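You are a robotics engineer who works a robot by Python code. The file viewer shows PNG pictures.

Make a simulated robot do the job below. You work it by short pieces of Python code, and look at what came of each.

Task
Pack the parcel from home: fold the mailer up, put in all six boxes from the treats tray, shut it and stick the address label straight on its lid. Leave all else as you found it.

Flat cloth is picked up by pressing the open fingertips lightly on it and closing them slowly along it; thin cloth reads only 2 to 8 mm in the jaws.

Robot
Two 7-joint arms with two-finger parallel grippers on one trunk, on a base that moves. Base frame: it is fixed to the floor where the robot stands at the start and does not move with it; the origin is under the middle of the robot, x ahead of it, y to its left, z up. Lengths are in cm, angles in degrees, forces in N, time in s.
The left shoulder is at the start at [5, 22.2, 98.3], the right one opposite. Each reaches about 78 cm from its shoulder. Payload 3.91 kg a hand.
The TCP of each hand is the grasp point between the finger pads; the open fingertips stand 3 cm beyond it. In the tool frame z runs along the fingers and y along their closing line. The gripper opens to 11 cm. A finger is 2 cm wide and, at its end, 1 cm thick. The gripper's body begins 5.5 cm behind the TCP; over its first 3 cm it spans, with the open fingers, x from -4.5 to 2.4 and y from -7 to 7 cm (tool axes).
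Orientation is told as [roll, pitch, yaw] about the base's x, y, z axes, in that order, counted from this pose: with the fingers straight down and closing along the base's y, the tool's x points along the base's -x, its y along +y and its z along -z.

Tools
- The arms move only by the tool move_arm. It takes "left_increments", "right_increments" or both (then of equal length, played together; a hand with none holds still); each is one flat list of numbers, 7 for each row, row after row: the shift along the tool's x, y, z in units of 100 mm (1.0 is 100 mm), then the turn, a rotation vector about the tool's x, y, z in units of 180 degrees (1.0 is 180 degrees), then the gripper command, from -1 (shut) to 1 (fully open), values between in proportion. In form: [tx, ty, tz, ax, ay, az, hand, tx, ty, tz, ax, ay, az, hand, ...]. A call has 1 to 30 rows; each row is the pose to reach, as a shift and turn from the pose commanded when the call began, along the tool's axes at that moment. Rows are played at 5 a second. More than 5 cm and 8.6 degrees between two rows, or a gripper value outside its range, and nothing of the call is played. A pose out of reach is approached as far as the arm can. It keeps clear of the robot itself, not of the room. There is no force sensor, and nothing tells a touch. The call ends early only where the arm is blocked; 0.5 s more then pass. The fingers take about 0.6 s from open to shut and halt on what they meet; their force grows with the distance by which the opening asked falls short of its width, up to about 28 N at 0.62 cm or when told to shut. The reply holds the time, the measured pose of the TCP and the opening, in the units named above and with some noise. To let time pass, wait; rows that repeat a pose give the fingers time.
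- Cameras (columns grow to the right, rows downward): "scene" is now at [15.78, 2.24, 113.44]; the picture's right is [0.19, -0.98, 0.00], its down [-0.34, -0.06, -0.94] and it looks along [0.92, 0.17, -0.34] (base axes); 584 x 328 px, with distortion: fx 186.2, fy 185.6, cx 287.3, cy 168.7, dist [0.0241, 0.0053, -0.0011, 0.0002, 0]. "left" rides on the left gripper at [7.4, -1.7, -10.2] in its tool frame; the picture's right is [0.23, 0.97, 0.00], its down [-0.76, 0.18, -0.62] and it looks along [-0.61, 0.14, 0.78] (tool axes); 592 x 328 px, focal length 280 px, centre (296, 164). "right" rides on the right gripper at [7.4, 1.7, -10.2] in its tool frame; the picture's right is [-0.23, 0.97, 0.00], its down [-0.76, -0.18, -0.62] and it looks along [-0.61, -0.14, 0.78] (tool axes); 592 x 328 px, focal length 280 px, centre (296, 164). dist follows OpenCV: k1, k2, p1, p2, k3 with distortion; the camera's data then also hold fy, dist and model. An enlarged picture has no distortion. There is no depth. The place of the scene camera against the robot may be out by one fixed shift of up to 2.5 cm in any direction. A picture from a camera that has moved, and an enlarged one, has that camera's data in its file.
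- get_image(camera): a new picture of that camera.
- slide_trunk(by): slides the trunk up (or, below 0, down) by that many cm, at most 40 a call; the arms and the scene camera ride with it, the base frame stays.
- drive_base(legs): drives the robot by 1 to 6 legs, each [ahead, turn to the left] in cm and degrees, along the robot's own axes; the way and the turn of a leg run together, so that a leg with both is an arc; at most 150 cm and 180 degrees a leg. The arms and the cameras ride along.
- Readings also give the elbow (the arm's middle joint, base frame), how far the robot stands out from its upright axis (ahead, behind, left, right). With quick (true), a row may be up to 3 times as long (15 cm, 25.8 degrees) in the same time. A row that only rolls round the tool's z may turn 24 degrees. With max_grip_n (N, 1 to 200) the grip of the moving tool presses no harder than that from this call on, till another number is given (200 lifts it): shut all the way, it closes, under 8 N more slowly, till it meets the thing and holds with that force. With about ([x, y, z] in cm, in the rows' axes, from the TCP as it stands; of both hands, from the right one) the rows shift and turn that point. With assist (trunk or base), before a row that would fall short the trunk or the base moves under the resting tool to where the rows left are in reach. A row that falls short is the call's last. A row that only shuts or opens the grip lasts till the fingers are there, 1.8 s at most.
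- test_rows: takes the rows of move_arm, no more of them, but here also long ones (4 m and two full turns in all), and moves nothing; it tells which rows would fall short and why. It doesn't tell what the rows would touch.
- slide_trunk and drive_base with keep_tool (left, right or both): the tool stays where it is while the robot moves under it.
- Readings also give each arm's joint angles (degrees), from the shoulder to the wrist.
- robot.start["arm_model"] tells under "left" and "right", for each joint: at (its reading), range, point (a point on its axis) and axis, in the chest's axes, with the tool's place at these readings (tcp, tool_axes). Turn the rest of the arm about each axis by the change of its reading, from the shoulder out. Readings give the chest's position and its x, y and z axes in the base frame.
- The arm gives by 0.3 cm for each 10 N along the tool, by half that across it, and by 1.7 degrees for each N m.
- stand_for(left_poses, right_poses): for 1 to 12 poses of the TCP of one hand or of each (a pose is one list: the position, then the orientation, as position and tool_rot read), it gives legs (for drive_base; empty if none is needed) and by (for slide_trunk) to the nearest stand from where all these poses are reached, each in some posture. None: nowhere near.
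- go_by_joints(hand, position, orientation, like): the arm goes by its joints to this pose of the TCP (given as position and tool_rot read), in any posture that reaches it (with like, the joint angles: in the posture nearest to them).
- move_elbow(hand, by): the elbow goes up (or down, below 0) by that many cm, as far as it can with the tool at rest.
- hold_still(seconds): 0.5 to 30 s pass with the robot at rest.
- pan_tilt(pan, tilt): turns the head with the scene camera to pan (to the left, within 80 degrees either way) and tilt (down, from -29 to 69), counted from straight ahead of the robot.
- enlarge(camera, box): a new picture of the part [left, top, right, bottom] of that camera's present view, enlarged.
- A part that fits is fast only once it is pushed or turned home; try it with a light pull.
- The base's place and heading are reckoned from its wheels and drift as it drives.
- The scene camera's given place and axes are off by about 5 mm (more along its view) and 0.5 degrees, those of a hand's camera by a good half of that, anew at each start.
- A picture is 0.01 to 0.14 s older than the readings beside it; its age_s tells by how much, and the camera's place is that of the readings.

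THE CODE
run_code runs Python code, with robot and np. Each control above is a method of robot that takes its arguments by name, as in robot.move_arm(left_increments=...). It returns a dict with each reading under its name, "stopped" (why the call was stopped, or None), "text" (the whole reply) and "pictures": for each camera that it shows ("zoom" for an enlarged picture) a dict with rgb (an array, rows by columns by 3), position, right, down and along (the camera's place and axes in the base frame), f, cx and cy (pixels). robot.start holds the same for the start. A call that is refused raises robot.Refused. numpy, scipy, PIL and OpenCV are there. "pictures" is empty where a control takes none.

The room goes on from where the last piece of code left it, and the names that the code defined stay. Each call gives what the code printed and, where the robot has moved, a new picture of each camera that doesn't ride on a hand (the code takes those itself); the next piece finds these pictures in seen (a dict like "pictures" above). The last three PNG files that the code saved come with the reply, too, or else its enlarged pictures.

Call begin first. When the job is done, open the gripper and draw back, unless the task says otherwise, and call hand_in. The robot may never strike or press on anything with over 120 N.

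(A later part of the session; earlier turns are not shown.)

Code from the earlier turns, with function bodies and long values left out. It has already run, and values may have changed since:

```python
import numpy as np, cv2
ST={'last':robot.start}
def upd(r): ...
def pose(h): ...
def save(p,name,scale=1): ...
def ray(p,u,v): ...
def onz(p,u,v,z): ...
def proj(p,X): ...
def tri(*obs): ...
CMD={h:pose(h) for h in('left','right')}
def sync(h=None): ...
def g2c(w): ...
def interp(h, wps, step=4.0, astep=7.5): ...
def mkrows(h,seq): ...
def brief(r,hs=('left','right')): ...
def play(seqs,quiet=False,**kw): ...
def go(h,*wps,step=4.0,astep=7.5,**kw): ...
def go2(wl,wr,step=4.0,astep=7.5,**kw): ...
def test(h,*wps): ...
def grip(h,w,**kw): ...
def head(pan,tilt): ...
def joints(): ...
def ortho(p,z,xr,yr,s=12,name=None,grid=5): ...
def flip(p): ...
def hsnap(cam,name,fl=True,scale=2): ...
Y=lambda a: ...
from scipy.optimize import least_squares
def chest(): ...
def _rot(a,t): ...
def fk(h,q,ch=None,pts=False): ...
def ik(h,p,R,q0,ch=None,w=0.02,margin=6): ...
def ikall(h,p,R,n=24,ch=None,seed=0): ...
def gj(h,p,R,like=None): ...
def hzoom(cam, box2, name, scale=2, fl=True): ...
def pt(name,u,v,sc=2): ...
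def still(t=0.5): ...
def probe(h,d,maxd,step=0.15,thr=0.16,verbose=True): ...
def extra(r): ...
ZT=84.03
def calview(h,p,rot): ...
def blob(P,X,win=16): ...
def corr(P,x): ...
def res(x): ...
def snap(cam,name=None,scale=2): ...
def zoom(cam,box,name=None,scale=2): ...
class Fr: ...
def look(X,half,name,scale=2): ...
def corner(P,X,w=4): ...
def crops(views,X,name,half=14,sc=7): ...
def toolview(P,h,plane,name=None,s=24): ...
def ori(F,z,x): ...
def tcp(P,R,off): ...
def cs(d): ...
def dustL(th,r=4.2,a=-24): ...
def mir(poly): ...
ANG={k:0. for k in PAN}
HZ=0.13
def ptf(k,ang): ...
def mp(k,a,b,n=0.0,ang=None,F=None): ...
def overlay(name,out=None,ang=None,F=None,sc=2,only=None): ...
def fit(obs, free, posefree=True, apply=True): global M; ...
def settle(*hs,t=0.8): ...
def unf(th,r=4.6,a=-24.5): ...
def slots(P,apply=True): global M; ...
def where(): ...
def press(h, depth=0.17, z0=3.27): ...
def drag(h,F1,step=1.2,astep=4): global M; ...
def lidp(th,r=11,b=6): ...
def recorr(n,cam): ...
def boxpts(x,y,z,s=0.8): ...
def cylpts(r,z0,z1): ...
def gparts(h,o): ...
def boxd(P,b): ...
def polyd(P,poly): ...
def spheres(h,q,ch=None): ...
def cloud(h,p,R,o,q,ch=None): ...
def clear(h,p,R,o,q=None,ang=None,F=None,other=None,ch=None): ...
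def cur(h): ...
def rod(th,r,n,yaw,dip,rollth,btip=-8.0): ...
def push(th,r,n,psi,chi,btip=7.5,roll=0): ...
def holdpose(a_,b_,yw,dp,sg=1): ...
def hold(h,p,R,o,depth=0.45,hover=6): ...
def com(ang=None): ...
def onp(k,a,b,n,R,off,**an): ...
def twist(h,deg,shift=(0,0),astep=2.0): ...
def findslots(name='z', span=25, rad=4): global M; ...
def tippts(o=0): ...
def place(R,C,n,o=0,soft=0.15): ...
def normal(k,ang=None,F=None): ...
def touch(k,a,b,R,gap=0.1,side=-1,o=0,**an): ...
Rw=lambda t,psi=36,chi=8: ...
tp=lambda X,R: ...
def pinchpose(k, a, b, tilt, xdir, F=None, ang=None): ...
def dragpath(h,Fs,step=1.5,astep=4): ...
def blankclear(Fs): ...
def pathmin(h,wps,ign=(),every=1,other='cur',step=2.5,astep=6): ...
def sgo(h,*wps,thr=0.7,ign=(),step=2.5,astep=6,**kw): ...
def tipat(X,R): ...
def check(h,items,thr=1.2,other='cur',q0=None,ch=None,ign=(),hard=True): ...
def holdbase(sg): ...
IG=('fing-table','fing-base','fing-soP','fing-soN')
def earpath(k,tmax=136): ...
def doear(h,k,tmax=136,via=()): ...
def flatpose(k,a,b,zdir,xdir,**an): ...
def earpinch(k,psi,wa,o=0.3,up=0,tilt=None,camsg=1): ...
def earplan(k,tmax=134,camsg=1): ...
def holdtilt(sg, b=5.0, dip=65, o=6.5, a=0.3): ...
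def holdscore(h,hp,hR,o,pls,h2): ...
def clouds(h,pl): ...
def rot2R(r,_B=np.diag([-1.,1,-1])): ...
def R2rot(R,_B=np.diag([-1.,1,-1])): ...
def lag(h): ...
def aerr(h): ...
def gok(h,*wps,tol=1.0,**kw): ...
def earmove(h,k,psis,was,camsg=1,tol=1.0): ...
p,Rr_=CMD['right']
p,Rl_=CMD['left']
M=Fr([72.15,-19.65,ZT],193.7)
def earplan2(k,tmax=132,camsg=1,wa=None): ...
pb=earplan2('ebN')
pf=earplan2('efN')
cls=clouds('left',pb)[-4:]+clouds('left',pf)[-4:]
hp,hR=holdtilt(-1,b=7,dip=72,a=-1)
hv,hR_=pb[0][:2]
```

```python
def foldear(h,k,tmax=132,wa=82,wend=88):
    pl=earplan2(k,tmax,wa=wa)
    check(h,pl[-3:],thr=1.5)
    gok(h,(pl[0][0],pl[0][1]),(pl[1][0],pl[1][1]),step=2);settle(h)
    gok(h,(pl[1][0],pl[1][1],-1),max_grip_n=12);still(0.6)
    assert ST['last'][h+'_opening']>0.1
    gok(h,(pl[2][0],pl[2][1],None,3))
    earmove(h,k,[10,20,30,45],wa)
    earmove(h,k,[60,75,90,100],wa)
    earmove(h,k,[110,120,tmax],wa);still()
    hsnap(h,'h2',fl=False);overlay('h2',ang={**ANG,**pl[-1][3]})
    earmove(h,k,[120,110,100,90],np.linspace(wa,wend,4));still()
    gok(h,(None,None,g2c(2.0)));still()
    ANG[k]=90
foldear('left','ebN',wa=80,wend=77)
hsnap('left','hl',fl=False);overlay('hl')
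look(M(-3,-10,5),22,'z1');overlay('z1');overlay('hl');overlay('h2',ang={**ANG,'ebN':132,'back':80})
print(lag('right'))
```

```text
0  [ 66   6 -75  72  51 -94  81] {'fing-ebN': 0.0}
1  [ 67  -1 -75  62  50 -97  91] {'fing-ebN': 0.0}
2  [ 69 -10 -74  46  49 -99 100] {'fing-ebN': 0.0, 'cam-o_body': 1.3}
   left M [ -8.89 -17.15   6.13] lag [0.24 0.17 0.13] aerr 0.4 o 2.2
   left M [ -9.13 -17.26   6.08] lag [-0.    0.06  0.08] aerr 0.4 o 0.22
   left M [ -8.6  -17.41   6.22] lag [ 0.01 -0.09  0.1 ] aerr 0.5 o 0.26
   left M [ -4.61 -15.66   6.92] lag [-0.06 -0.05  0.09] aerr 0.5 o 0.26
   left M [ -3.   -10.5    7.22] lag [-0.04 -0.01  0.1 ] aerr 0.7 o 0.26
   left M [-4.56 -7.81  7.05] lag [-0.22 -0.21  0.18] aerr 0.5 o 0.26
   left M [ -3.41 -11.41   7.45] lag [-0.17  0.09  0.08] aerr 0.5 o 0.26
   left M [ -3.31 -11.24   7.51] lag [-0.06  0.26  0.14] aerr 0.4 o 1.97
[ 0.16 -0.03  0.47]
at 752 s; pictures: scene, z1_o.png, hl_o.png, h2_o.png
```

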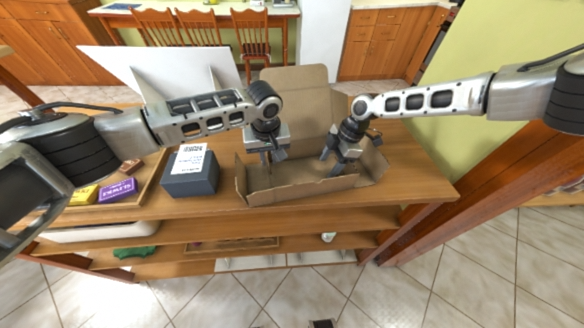

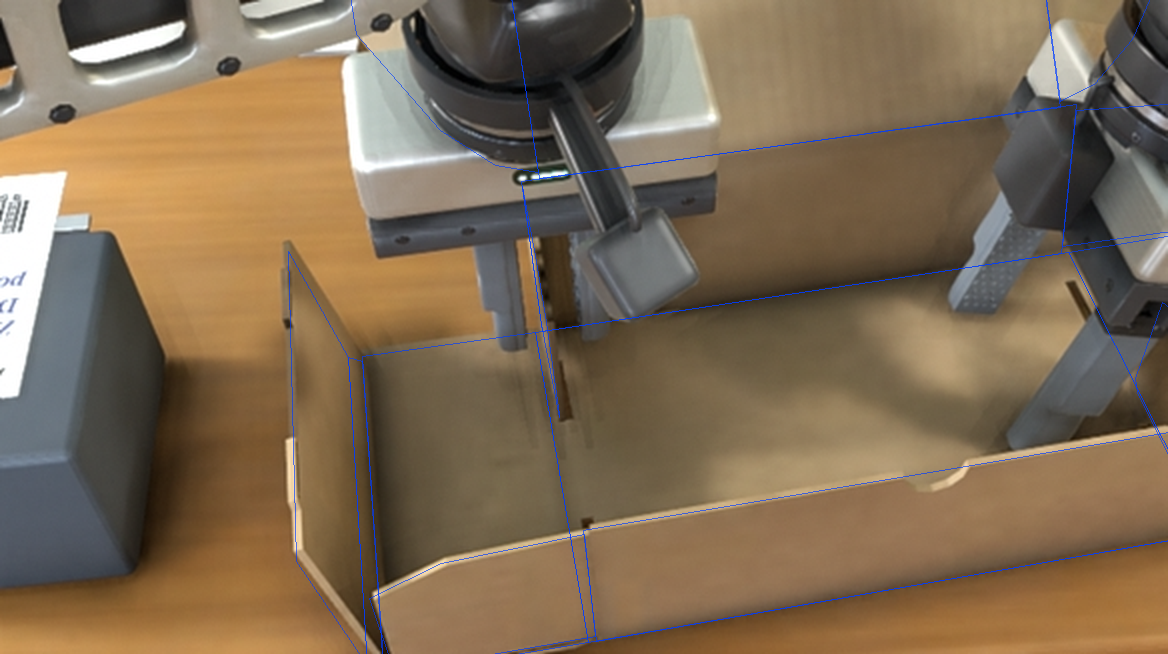

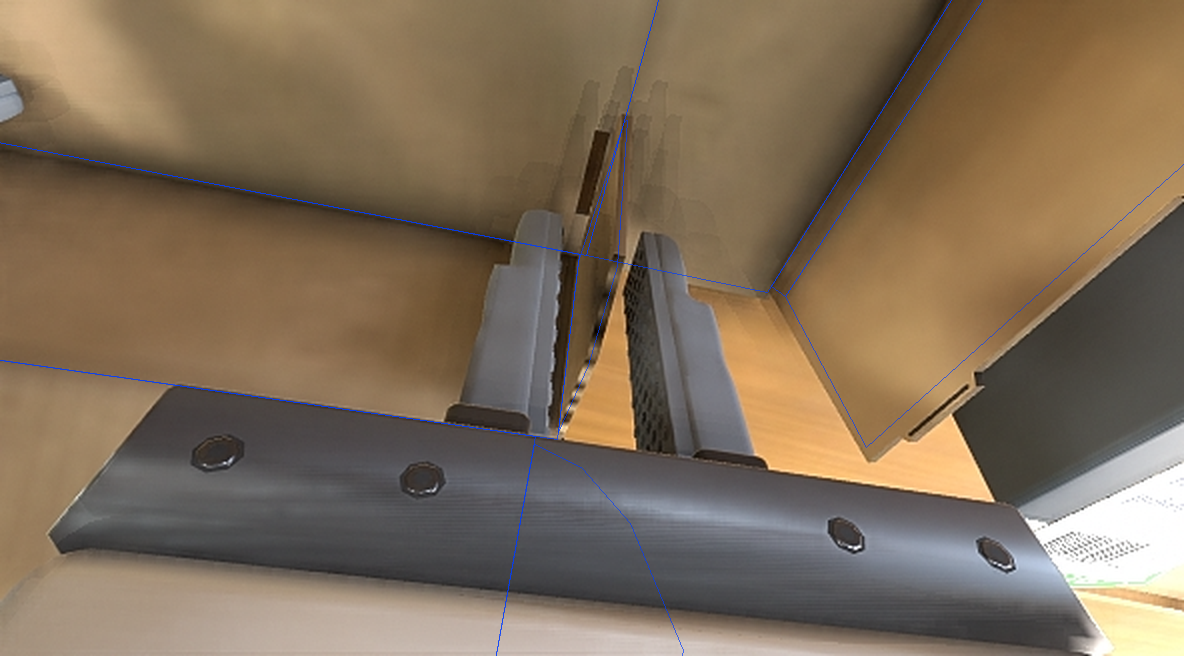

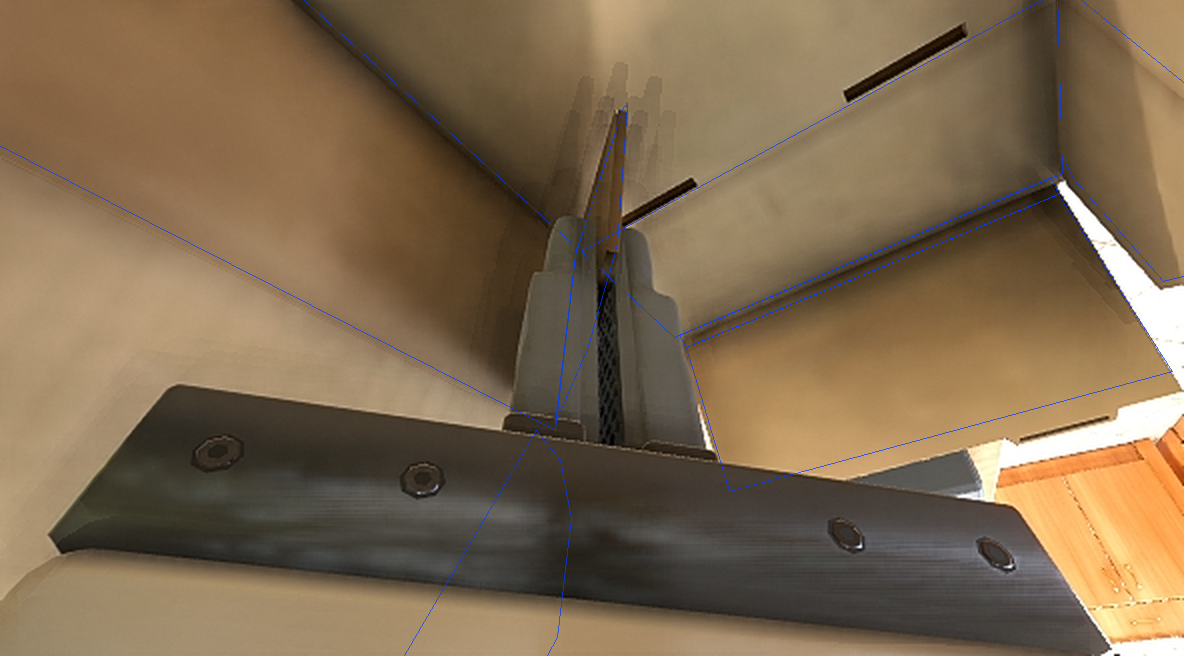

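```python
p,Rl_=CMD['left']
gok('left',(p-Rl_[:,2]*6,Rl_),step=2)
pf=earplan2('efN');hv,hR_=pf[0][:2]
sgo('left',(p-Rl_[:,2]*6+np.array([0,0,4]),Rl_),(hv+np.array([0,0,5]),hR_,g2c(2.2)),(hv,hR_),ign=IG)
settle('left')
look(M(3,-10,5),22,'z1');overlay('z1')
hsnap('left','hl',fl=False);overlay('hl')
check('left',pf,thr=1.5,hard=False)
```

```text
left M [ -2.2  -11.39  13.27] lag [ 0.1   0.11 -0.02] aerr 0.3 o 1.97
  path left 20 {} ik 0.0 [ 77  32 -86 109  79 -83  -7]
l [60.76, -5.0, 95.55] [0.1, -7.8, -76.2] o=2.16 t=757.3 err [[0.07, -0.17, 0.17]]
0  [ 77  32 -86 109  79 -83  -7] {}
1  [ 72  30 -89 106  74 -78  -8] {'fing-efN': 1.0}
2  [ 72  31 -91 112  64 -78  -1] {'fing-efN': 0.0}
3  [ 74  30 -92 108  68 -77 -19] {'fing-efN': 0.0}
4  [ 76  28 -92 104  72 -77 -36] {'fing-efN': 0.0}
5  [ 77  26 -93  99  75 -77 -53] {'fing-efN': 0.0}
6  [ 78  22 -94  94  78 -78 -69] {'fing-efN': 0.0}
7  [ 79  19 -94  90  80 -80 -84] {'fing-efN': 0.0}
8  [ 80  15 -95  86  81 -81 -99] {'fing-efN': 0.0}
9  [  81   11  -97   83   82  -82 -113] {'fing-efN': 0.0}
10  [  82    8  -98   81   82  -83 -126] {'fing-efN': 0.0}
11  [  82    5  -99   80   81  -84 -138] {'fing-efN': 0.0}
at 758 s; pictures: scene, z1_o.png, hl.png, hl_o.png
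```

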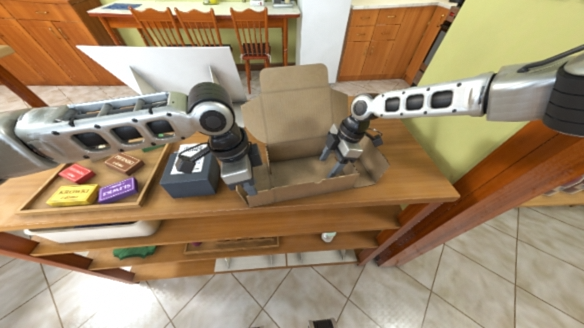

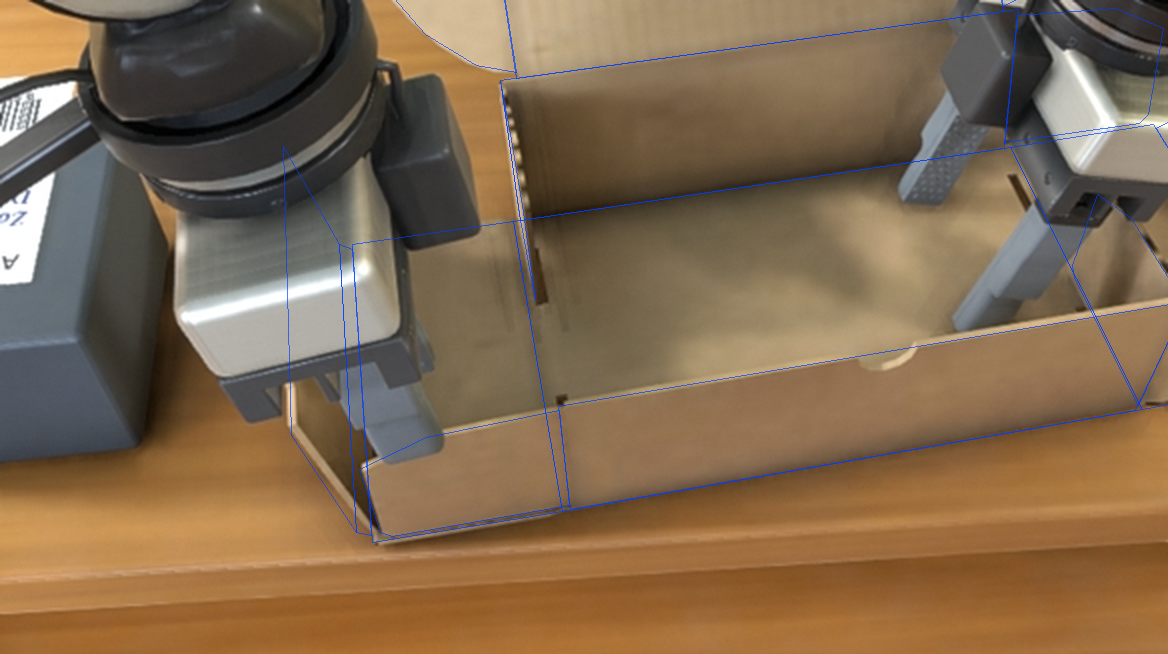

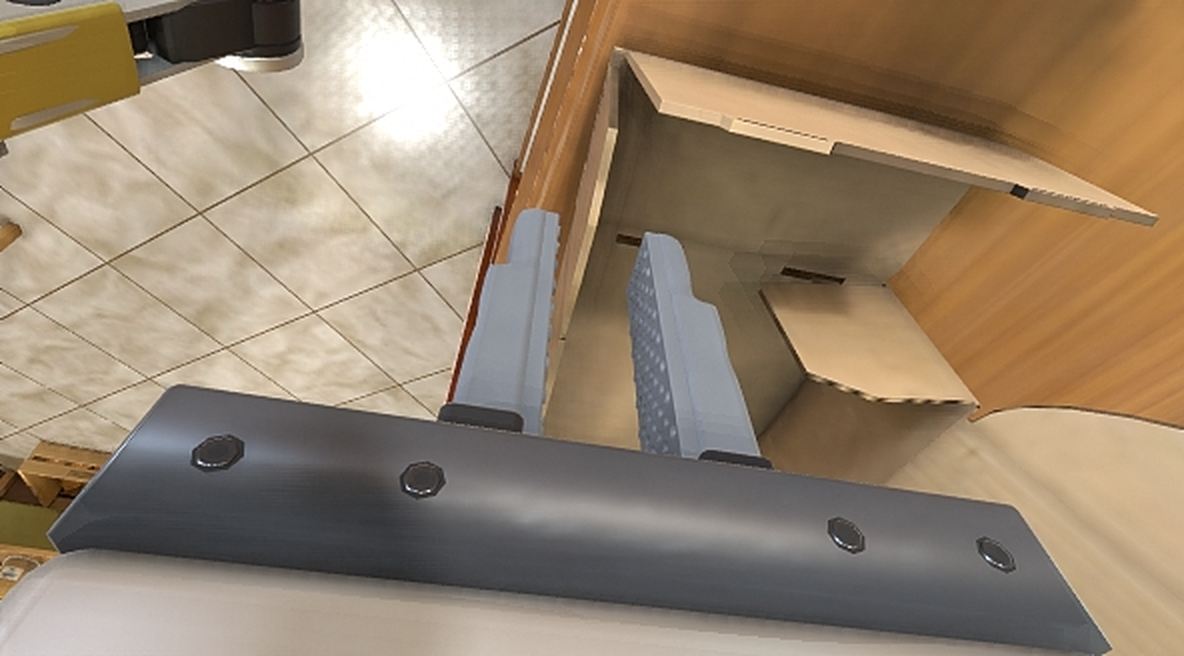

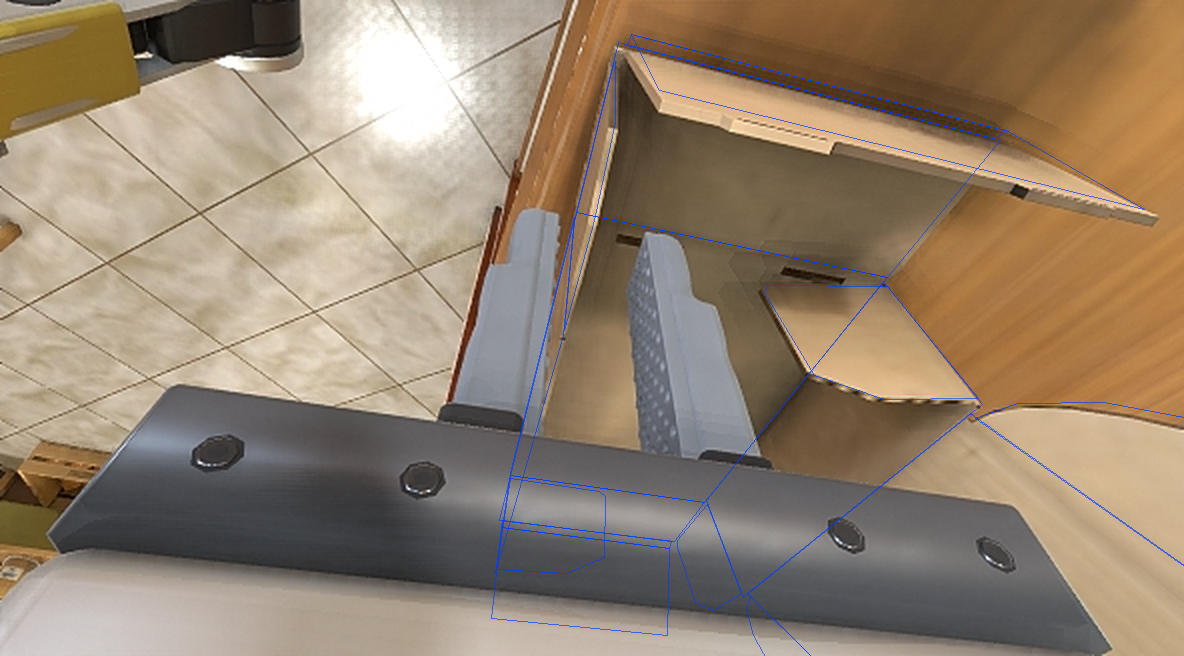

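```python
foldear('left','efN',wa=82,wend=88)
hsnap('left','hl',fl=False);overlay('hl')
p,Rl_=CMD['left']
gok('left',(p-Rl_[:,2]*6,Rl_),step=2)
gok('left',(p-Rl_[:,2]*6+np.array([0,0,7])+M.R@np.array([0,-8,0]),Rl_))
settle('left')
look(M(0,0,3),30,'z1');overlay('z1')
```

```text
0  [  80   11  -95   83   80  -83 -113] {'fing-efN': 0.0}
1  [  81    8  -97   81   81  -84 -126] {'fing-efN': 0.0}
2  [  81    5  -98   80   80  -85 -138] {'fing-efN': 0.0}
   left M [  7.67 -16.47   6.42] lag [ 0.07 -0.06  0.02] aerr 0.4 o 2.16
   left M [  7.59 -16.42   6.42] lag [-0.01 -0.01  0.02] aerr 0.3 o 0.27
   left M [  8.34 -16.46   6.43] lag [-0.08 -0.05  0.09] aerr 0.3 o 0.27
   left M [  4.8  -15.12   6.76] lag [-0.18 -0.14 -0.06] aerr 0.3 o 0.27
   left M [  3.62 -10.71   7.04] lag [-0.01 -0.07  0.03] aerr 0.3 o 0.27
   left M [ 4.73 -8.22  6.92] lag [-0.08 -0.01  0.07] aerr 0.4 o 0.27
   left M [  2.73 -11.59   6.54] lag [-0.12 -0.09 -0.03] aerr 0.4 o 0.27
   left M [  2.76 -11.68   6.39] lag [-0.09 -0.18 -0.18] aerr 0.5 o 1.97
   left M [  2.25 -11.67  12.55] lag [ 0.02 -0.17  0.01] aerr 0.4 o 1.97
   left M [  2.23 -19.58  19.6 ] lag [-0.   -0.08  0.06] aerr 0.4 o 1.97
at 778 s; pictures: scene, hl_o.png, z1.png, z1_o.png
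```

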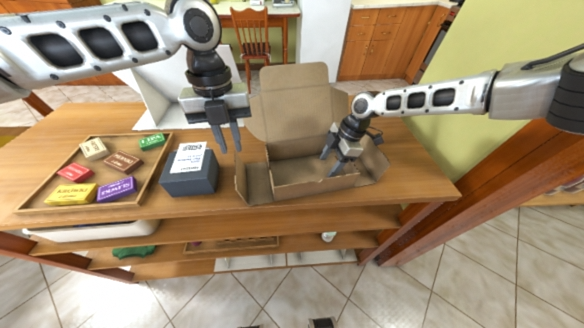

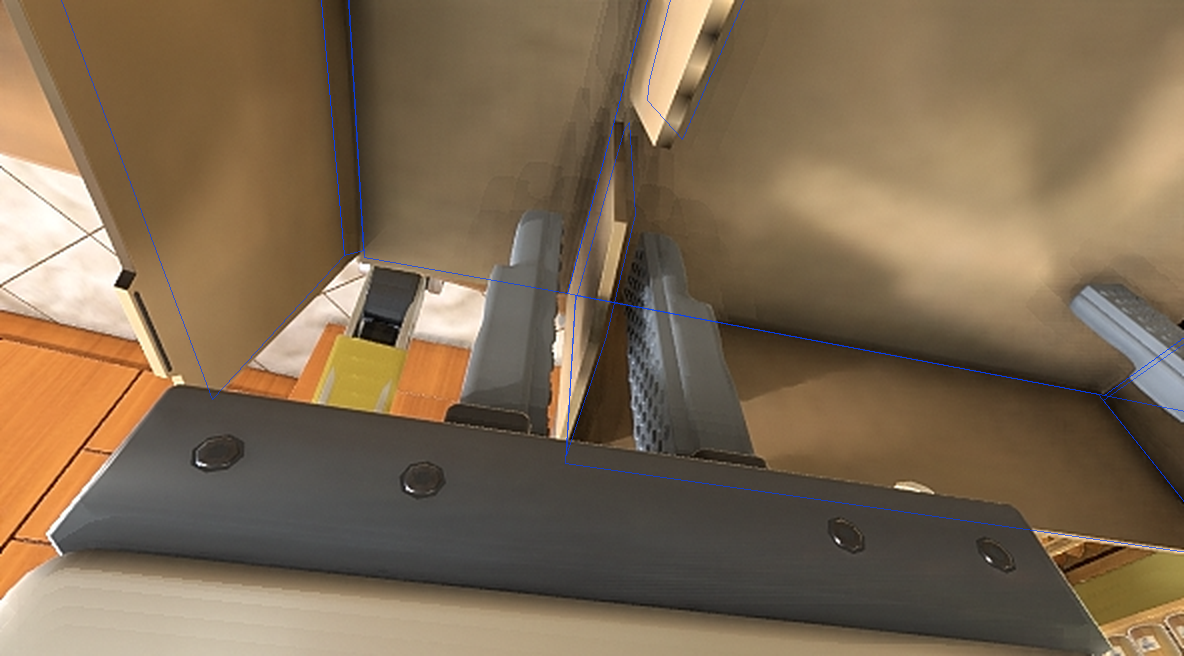

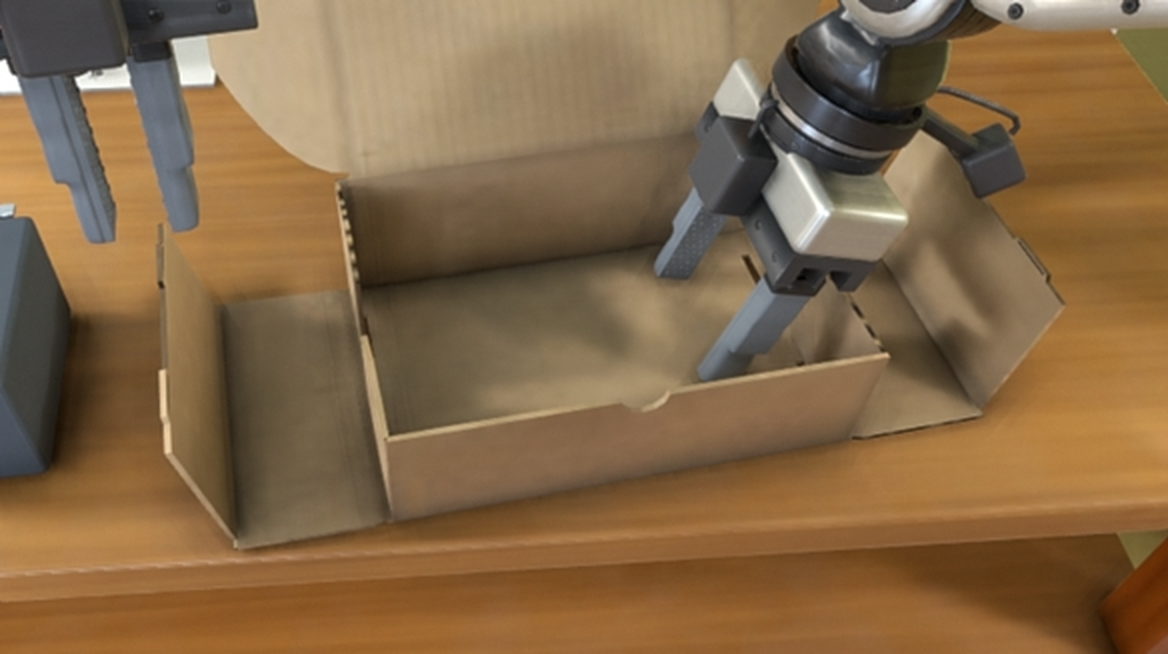

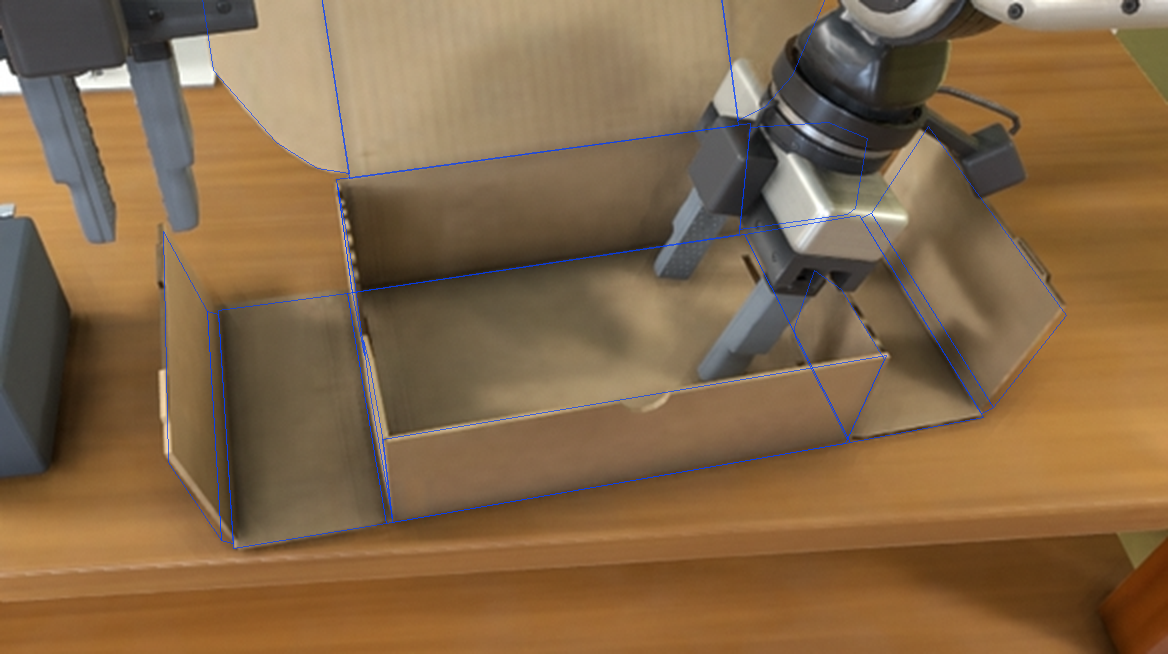

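```python
def sst(S,tb,Rr,fs=0.475): return {'so'+S:tb,'sp'+S:Rr*fs,'si'+S:Rr*(1-fs)}
def handle(S,tb,Rr,o=0.3,up=0,r=3.7):
    sg=1 if S=='P' else -1;an=sst(S,tb,Rr)
    p,Rm=flatpose('si'+S,0,sg*(19.65+r),[0,-sg,0],[1,0,0],**an)
    return p-Rm[:,2]*up,Rm,o,an
def planA(S,phi0,tb0=0.5,phi1=100,tb1=89):
    tbs=np.linspace(tb0,tb1,10)
    ph=np.interp(tbs,[tb0,30,90],[phi0,phi1,phi1])
    return [handle(S,tb0,phi0-tb0,2.5,5),handle(S,tb0,phi0-tb0,2.5)]+[handle(S,t,f-t) for t,f in zip(tbs,ph)]
def uz(S,u,z): return M(0,(1 if S=='P' else -1)*u,z)
def jaw(S,tb,Rr,tau,w,ri=4.3,gap=0.13):
    # inner fingertip touches the outside of the inner flap at ri; returns pose and where the outer fingertip is
    sg=1 if S=='P' else -1;an=sst(S,tb,Rr);A={**ANG,**an}
    c,s=cs(tau);Rm=ori(M,[0,-sg*s,-c],[1,0,0])
    yin=np.sign(Rm[:,1]@(M.R@[0,-sg,0]))
    P=tippts(w);P=P[P[:,1]*yin>0]@Rm.T
    n=normal('si'+S,A);d=P@n;wt=np.exp((d-d.max())/0.15);cpt=(P*wt[:,None]).sum(0)/wt.sum();cpt=cpt+n*(d.max()-cpt@n)
    p=mp('si'+S,0,sg*(19.65+ri),-gap,A)-cpt
    O=p+Rm@np.array([0,-yin*w/2,2.9]);Rk,tk=ptf('so'+S,A);l=Rk.T@(M.inv(O)-tk)
    return p,Rm,w,an,(round(abs(l[1])-11.8,2),round(HZ-l[2]-0.125,2))
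def jawfit(S,tb,Rr,ro,ri,og=0.0):
    s=least_squares(lambda x:np.array(jawraw(S,tb,Rr,x[0],x[1],ri))-[ro,og],[20,4]);return s.x
def jawraw(S,tb,Rr,tau,w,ri):
    sg=1 if S=='P' else -1;p,Rm,w,an,_=jaw(S,tb,Rr,tau,max(w,0.05),ri);yin=np.sign(Rm[:,1]@(M.R@[0,-sg,0]))
    O=p+Rm@np.array([0,-yin*w/2,2.9]);Rk,tk=ptf('so'+S,{**ANG,**an});l=Rk.T@(M.inv(O)-tk)
    return abs(l[1])-11.8,HZ-l[2]-0.125
pA=planA('N',80.5)
for tb,Rr,ro in [(72,95,5.6),(80,100,5.6),(88,105,5.5),(90,115,5.2),(90,130,4.6),(90,145,4),(90,160,3.5),(90,172,3.2)]:
    print(tb,Rr,jawfit('N',tb,Rr,ro,4.3).round(2))
pB=[jaw('N',54,55,32,6)[:4],jaw('N',64,72,32,6)[:4],jaw('N',72,95,32,6)[:4]]+[jaw('N',tb,Rr,*jawfit('N',tb,Rr,ro,4.3))[:4] for tb,Rr,ro in [(88,105,5.5),(90,130,4.6),(90,160,3.5)]]
check('left',pA,thr=2,other=None,hard=False);check('left',pB,thr=2,other=None,hard=False)
cls=clouds('left',pA)[-5:]+clouds('left',pB)[2:]
for b in (0,1.5,3):
  for dip in (65,72):
    hp,hR=holdtilt(-1,b=b,dip=dip,a=-0.5);print(b,dip,holdscore('right',hp,hR,6.5,cls,'left'))
```

```text
72 95 [39.53  5.1 ]
80 100 [27.44  4.96]
88 105 [16.35  4.85]
90 115 [9.36 4.58]
90 130 [4.17 4.03]
90 145 [0.17 3.26]
90 160 [-3.38  2.31]
90 172 [-5.97  1.48]
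0  [ 83  37 -89  96  88 -79  66] {}
1  [ 78  34 -91  93  84 -74  65] {'fing-siN': 1.1}
2  [ 78  34 -91  93  84 -74  65] {'fing-siN': 0.0}
3  [ 81  29 -93  91  83 -80  69] {'fing-siN': 0.0}
4  [ 84  24 -94  88  84 -86  71] {'fing-siN': 0.0}
5  [ 86  17 -96  83  84 -92  73] {'fing-siN': 0.0}
6  [ 87  16 -95  82  85 -93  73] {'fing-siN': 0.0}
7  [ 88  15 -95  81  86 -94  73] {'fing-siN': 0.0}
8  [ 89  13 -94  79  87 -95  73] {'fing-siN': 0.0}
9  [ 89  11 -94  77  87 -96  73] {'fing-siN': 0.0}
10  [ 89   8 -93  75  87 -96  73] {'fing-siN': 0.0}
11  [ 89   6 -93  72  87 -96  73] {'fing-siN': 0.0}
0  [ 81  45 -93  98 101 -54  53] {'fing-siN': -0.1}
1  [ 81  40 -94  96  99 -53  57] {'fing-siN': -0.0}
2  [ 80  35 -95  93  97 -51  60] {'fing-soN': 1.1, 'fing-spN': 1.4, 'fing-siN': -0.0}
3  [  86   21 -100   85   93  -63   70] {'fing-efN': 0.5, 'fing-ebN': 0.7, 'fing-soN': -0.0, 'fing-spN': 0.5, 'fing-siN': -0.0}
4  [  88   12 -104   78   93  -71   72] {'fing-efN': 0.3, 'fing-ebN': 0.5, 'fing-soN': 0.0, 'fing-spN': 0.2, 'fing-siN': -0.1}
5  [  88    7 -107   73   92  -76   73] {'fing-efN': 0.2, 'fing-ebN': 0.3, 'fing-soN': -0.1, 'fing-spN': -0.0, 'fing-siN': -0.1}
0 65 (np.float64(0.0), 'cam-efP', np.float64(1.4), np.float64(3.6))
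0 72 (np.float64(0.0), 'body-front', np.float64(2.3), np.float64(2.3))
1.5 65 (np.float64(0.0), 'cam-efP', np.float64(2.0), np.float64(5.1))
1.5 72 (np.float64(0.0), 'body-front', np.float64(2.3), np.float64(3.8))
3 65 (np.float64(0.0), 'body-front', np.float64(2.2), np.float64(6.6))
3 72 (np.float64(0.0), 'body-front', np.float64(2.3), np.float64(5.3))
at 778 s; pictures: none, as the robot has not moved
```

```python
p,Rr_=CMD['right']
gok('right',(p+np.array([0,0,2.5]),Rr_),step=1.5)
hp,hR=holdtilt(-1,b=0,dip=68,a=-0.5)
sgo('right',(hp+[0,0,2.5],hR),ign=IG)
hold('right',hp,hR,6.5,depth=0.5,hover=2.5)
sgo('left',(pA[0][0]+np.array([0,0,4]),pA[0][1],g2c(2.5)),(pA[0][0],pA[0][1]),ign=IG,astep=7)
settle('left')
look(M(0,-12,5),22,'z1');overlay('z1')
hsnap('left','hl',fl=False);overlay('hl')
```

```text
right M [-0.96  7.33  5.59] lag [0.04 0.22 0.12] aerr 0.4 o 6.54
  path right 3 {} ik 0.0 [  93   30 -118   81  118  -51  -59]
r [72.62, -19.88, 90.01] [-0.2, -21.7, 103.4] o=6.54 t=779.8 err [[-0.08, -0.06, 0.13]]
hold right lag [-0.12 -0.06  0.58] height 0.08
  path left 28 {} ik 0.0 [ 89  36 -98  96  92 -73  66]
l [66.89, 1.38, 96.05] [-9.7, 0.2, 13.5] o=2.45 t=790.0 err [[-0.18, 0.2, -0.12]]
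at 791 s; pictures: scene, z1_o.png, hl.png, hl_o.png
```

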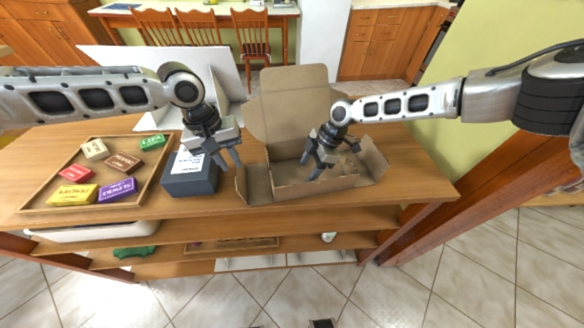

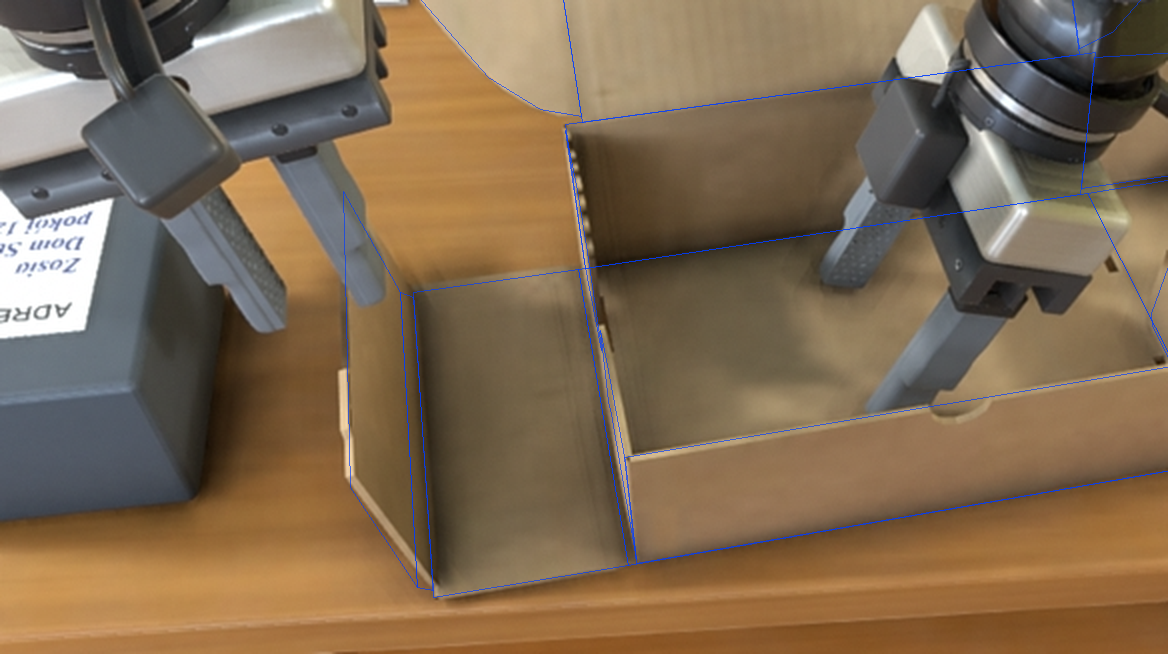

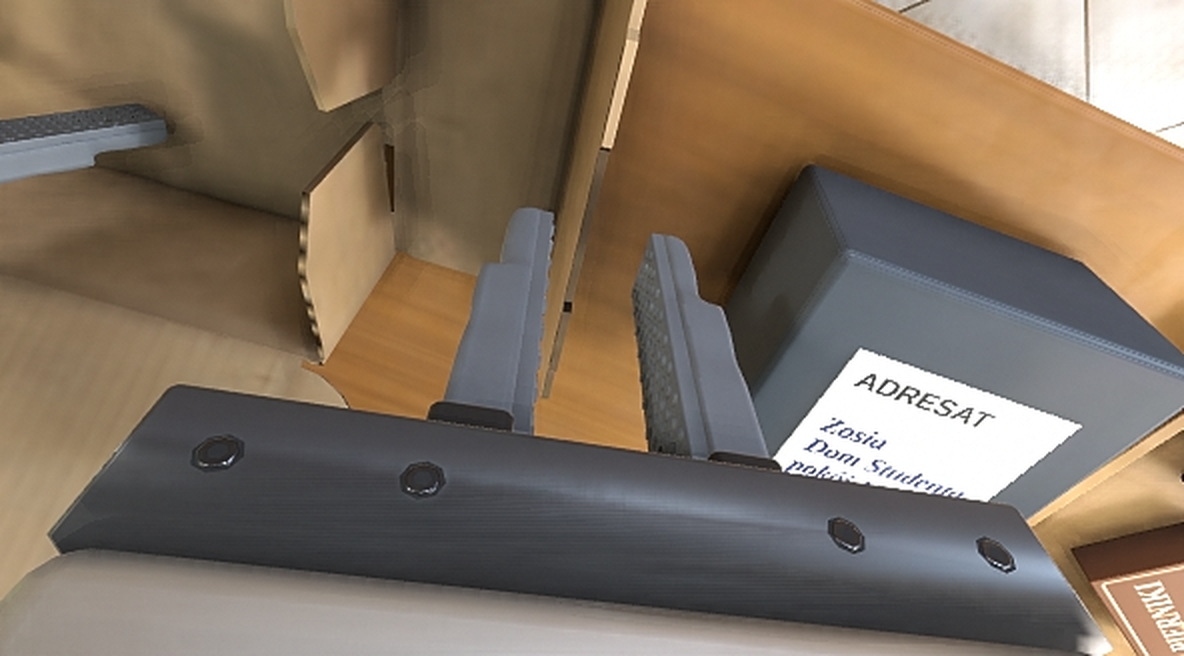

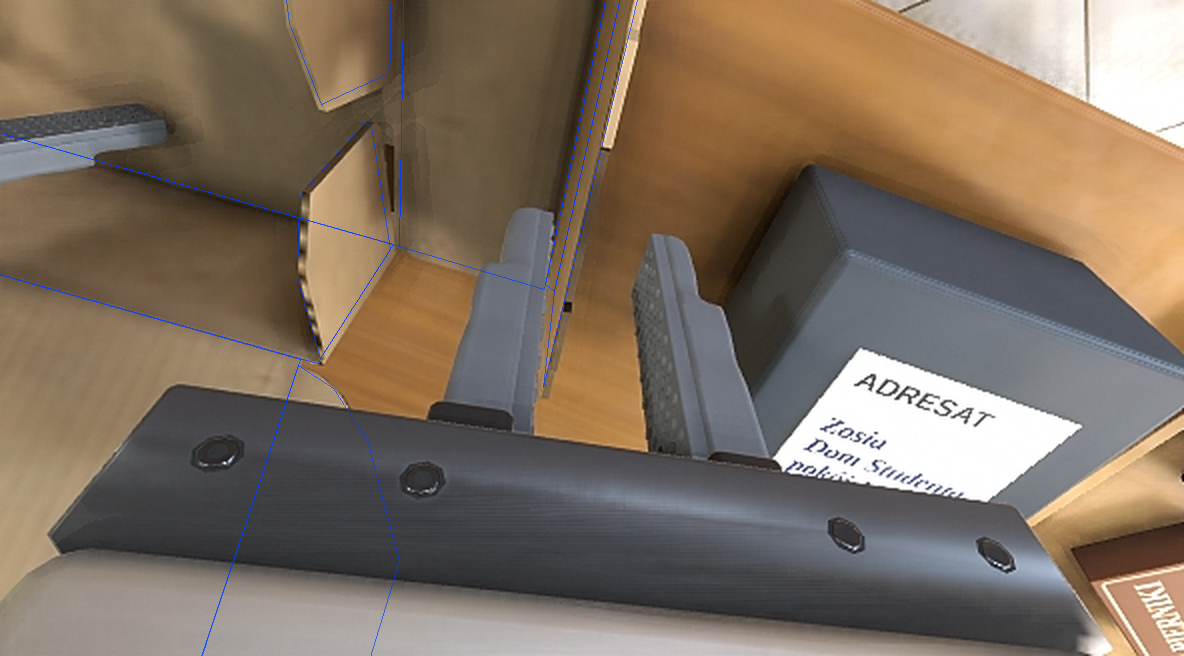

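```python
pA=planA('N',80.0)
gok('left',pA[0][:2],pA[1][:2],step=2);settle('left')
gok('left',(pA[1][0],pA[1][1],-1),max_grip_n=20);still(0.6)
assert ST['last']['left_opening']>0.1
gok('left',*[x[:2] for x in pA[2:7]],step=0.7,astep=4);print(lag('right'))
look(M(0,-12,5),22,'z2');overlay('z2',ang={**ANG,**pA[6][3]})
gok('left',*[x[:2] for x in pA[7:]],step=0.7,astep=4);still();print(lag('right'),lag('left'))
look(M(0,-12,5),22,'z1');overlay('z1',ang={**ANG,**pA[-1][3]})
hsnap('left','hl',fl=False);overlay('hl',ang={**ANG,**pA[-1][3]})
overlay('z1',ang={**ANG,**pA[-1][3]});overlay('z2',ang={**ANG,**pA[6][3]})
```

```text
left M [ -0.11 -20.42   7.05] lag [-0.11  0.25 -0.14] aerr 0.4 o 2.45
   left M [ -0.14 -20.57   7.18] lag [-0.14  0.1  -0.01] aerr 0.5 o 0.23
   left M [  0.09 -16.45  11.74] lag [ 0.09 -0.04 -0.2 ] aerr 0.5 o 0.25
[-0.05  0.07  0.48]
   left M [ -0.29 -10.78  14.63] lag [-0.29 -0.06  0.05] aerr 0.1 o 0.22
[0.03 0.16 0.67] [0.25 0.15 0.07]
at 800 s; pictures: scene, hl_o.png, z1_o.png, z2_o.png
```

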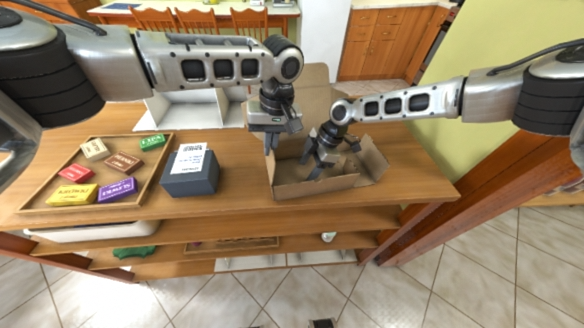

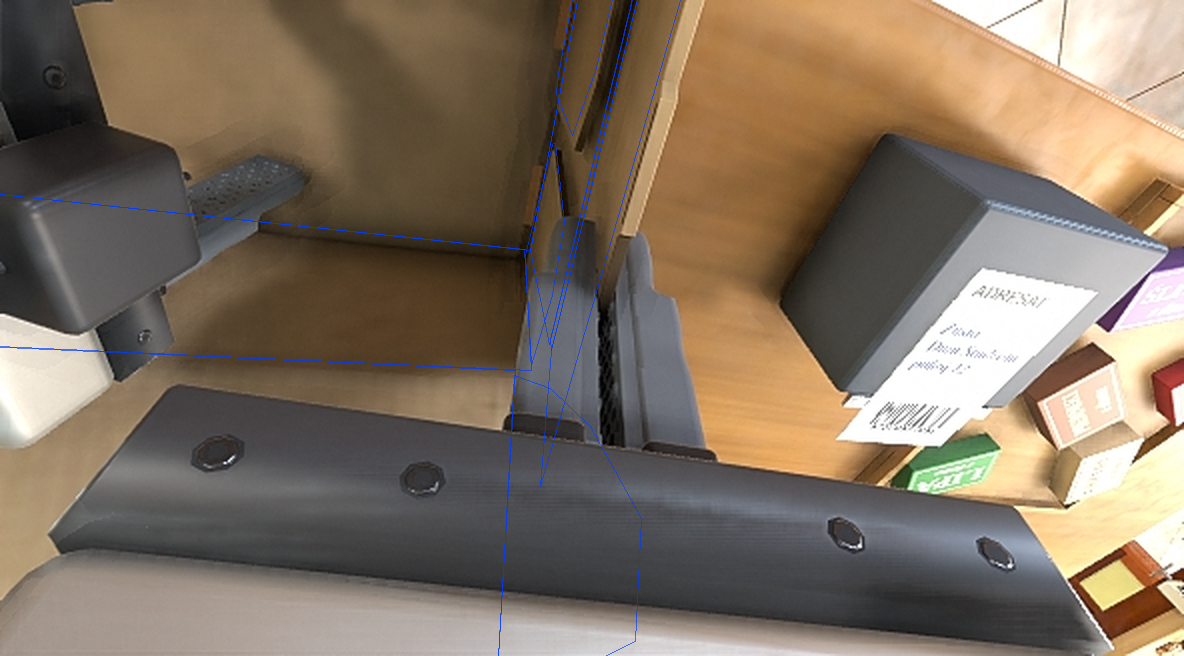

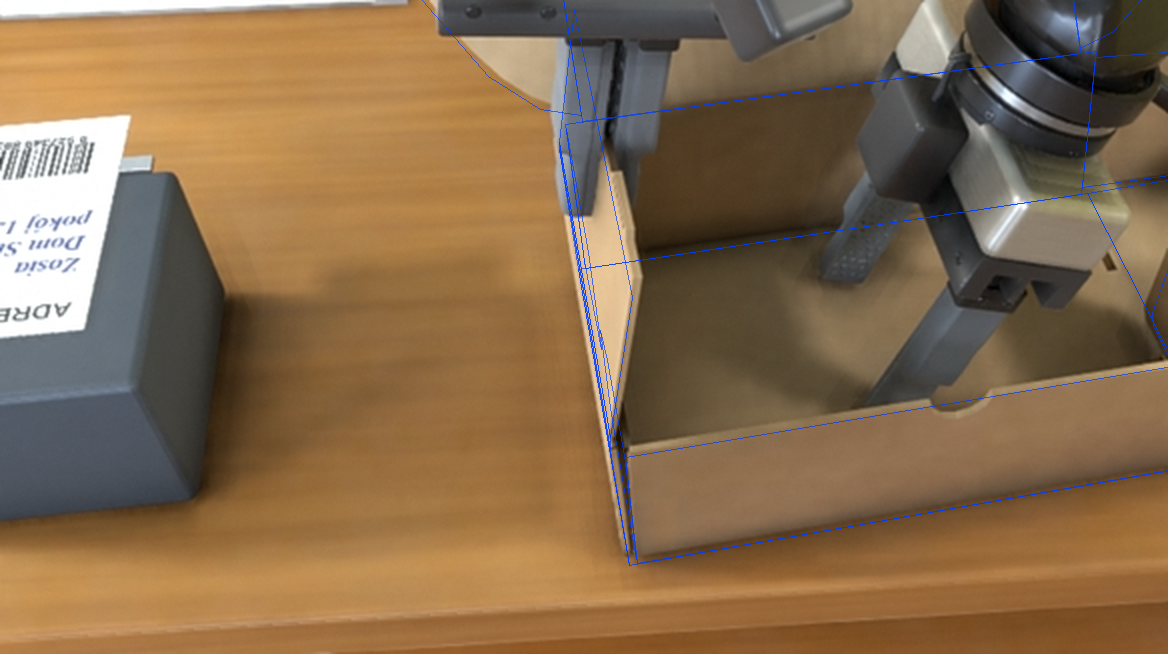

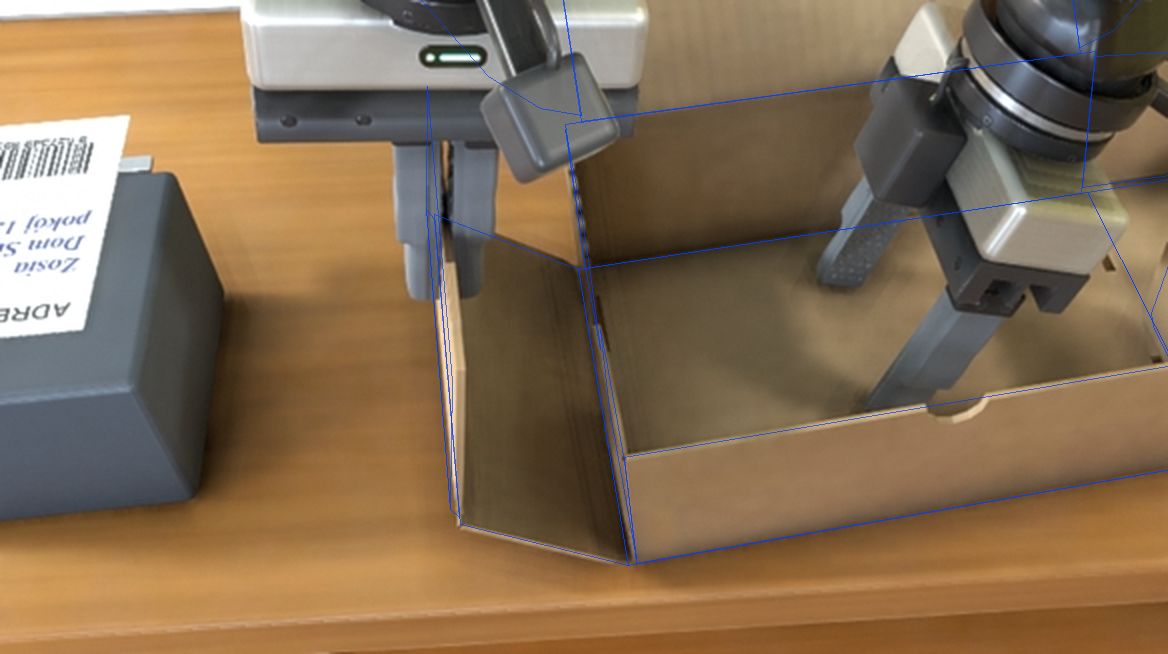

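```python
gok('left',*[handle('N',t,100-t)[:2] for t in (80,70,60,55)],step=0.8,astep=4);still()
gok('left',(None,None,g2c(3.0)));still()
p,Rl_=CMD['left']
gok('left',(p-Rl_[:,2]*5,Rl_),step=2);settle('left')
ANG.update(sst('N',54,50))
look(M(0,-12,5),22,'z1');overlay('z1')
hsnap('left','hl',fl=False);overlay('hl')
print(lag('right'))
```

```text
left M [ -0.01 -14.79  13.5 ] lag [-0.01  0.13  0.24] aerr 1.1 o 0.25
   left M [  0.01 -14.95  13.5 ] lag [ 0.01 -0.03  0.24] aerr 0.3 o 3.04
   left M [  0.07 -14.15  18.18] lag [ 0.07 -0.1  -0.  ] aerr 0.3 o 3.04
[ 0.04 -0.04  0.59]
at 805 s; pictures: scene, z1_o.png, hl.png, hl_o.png
```

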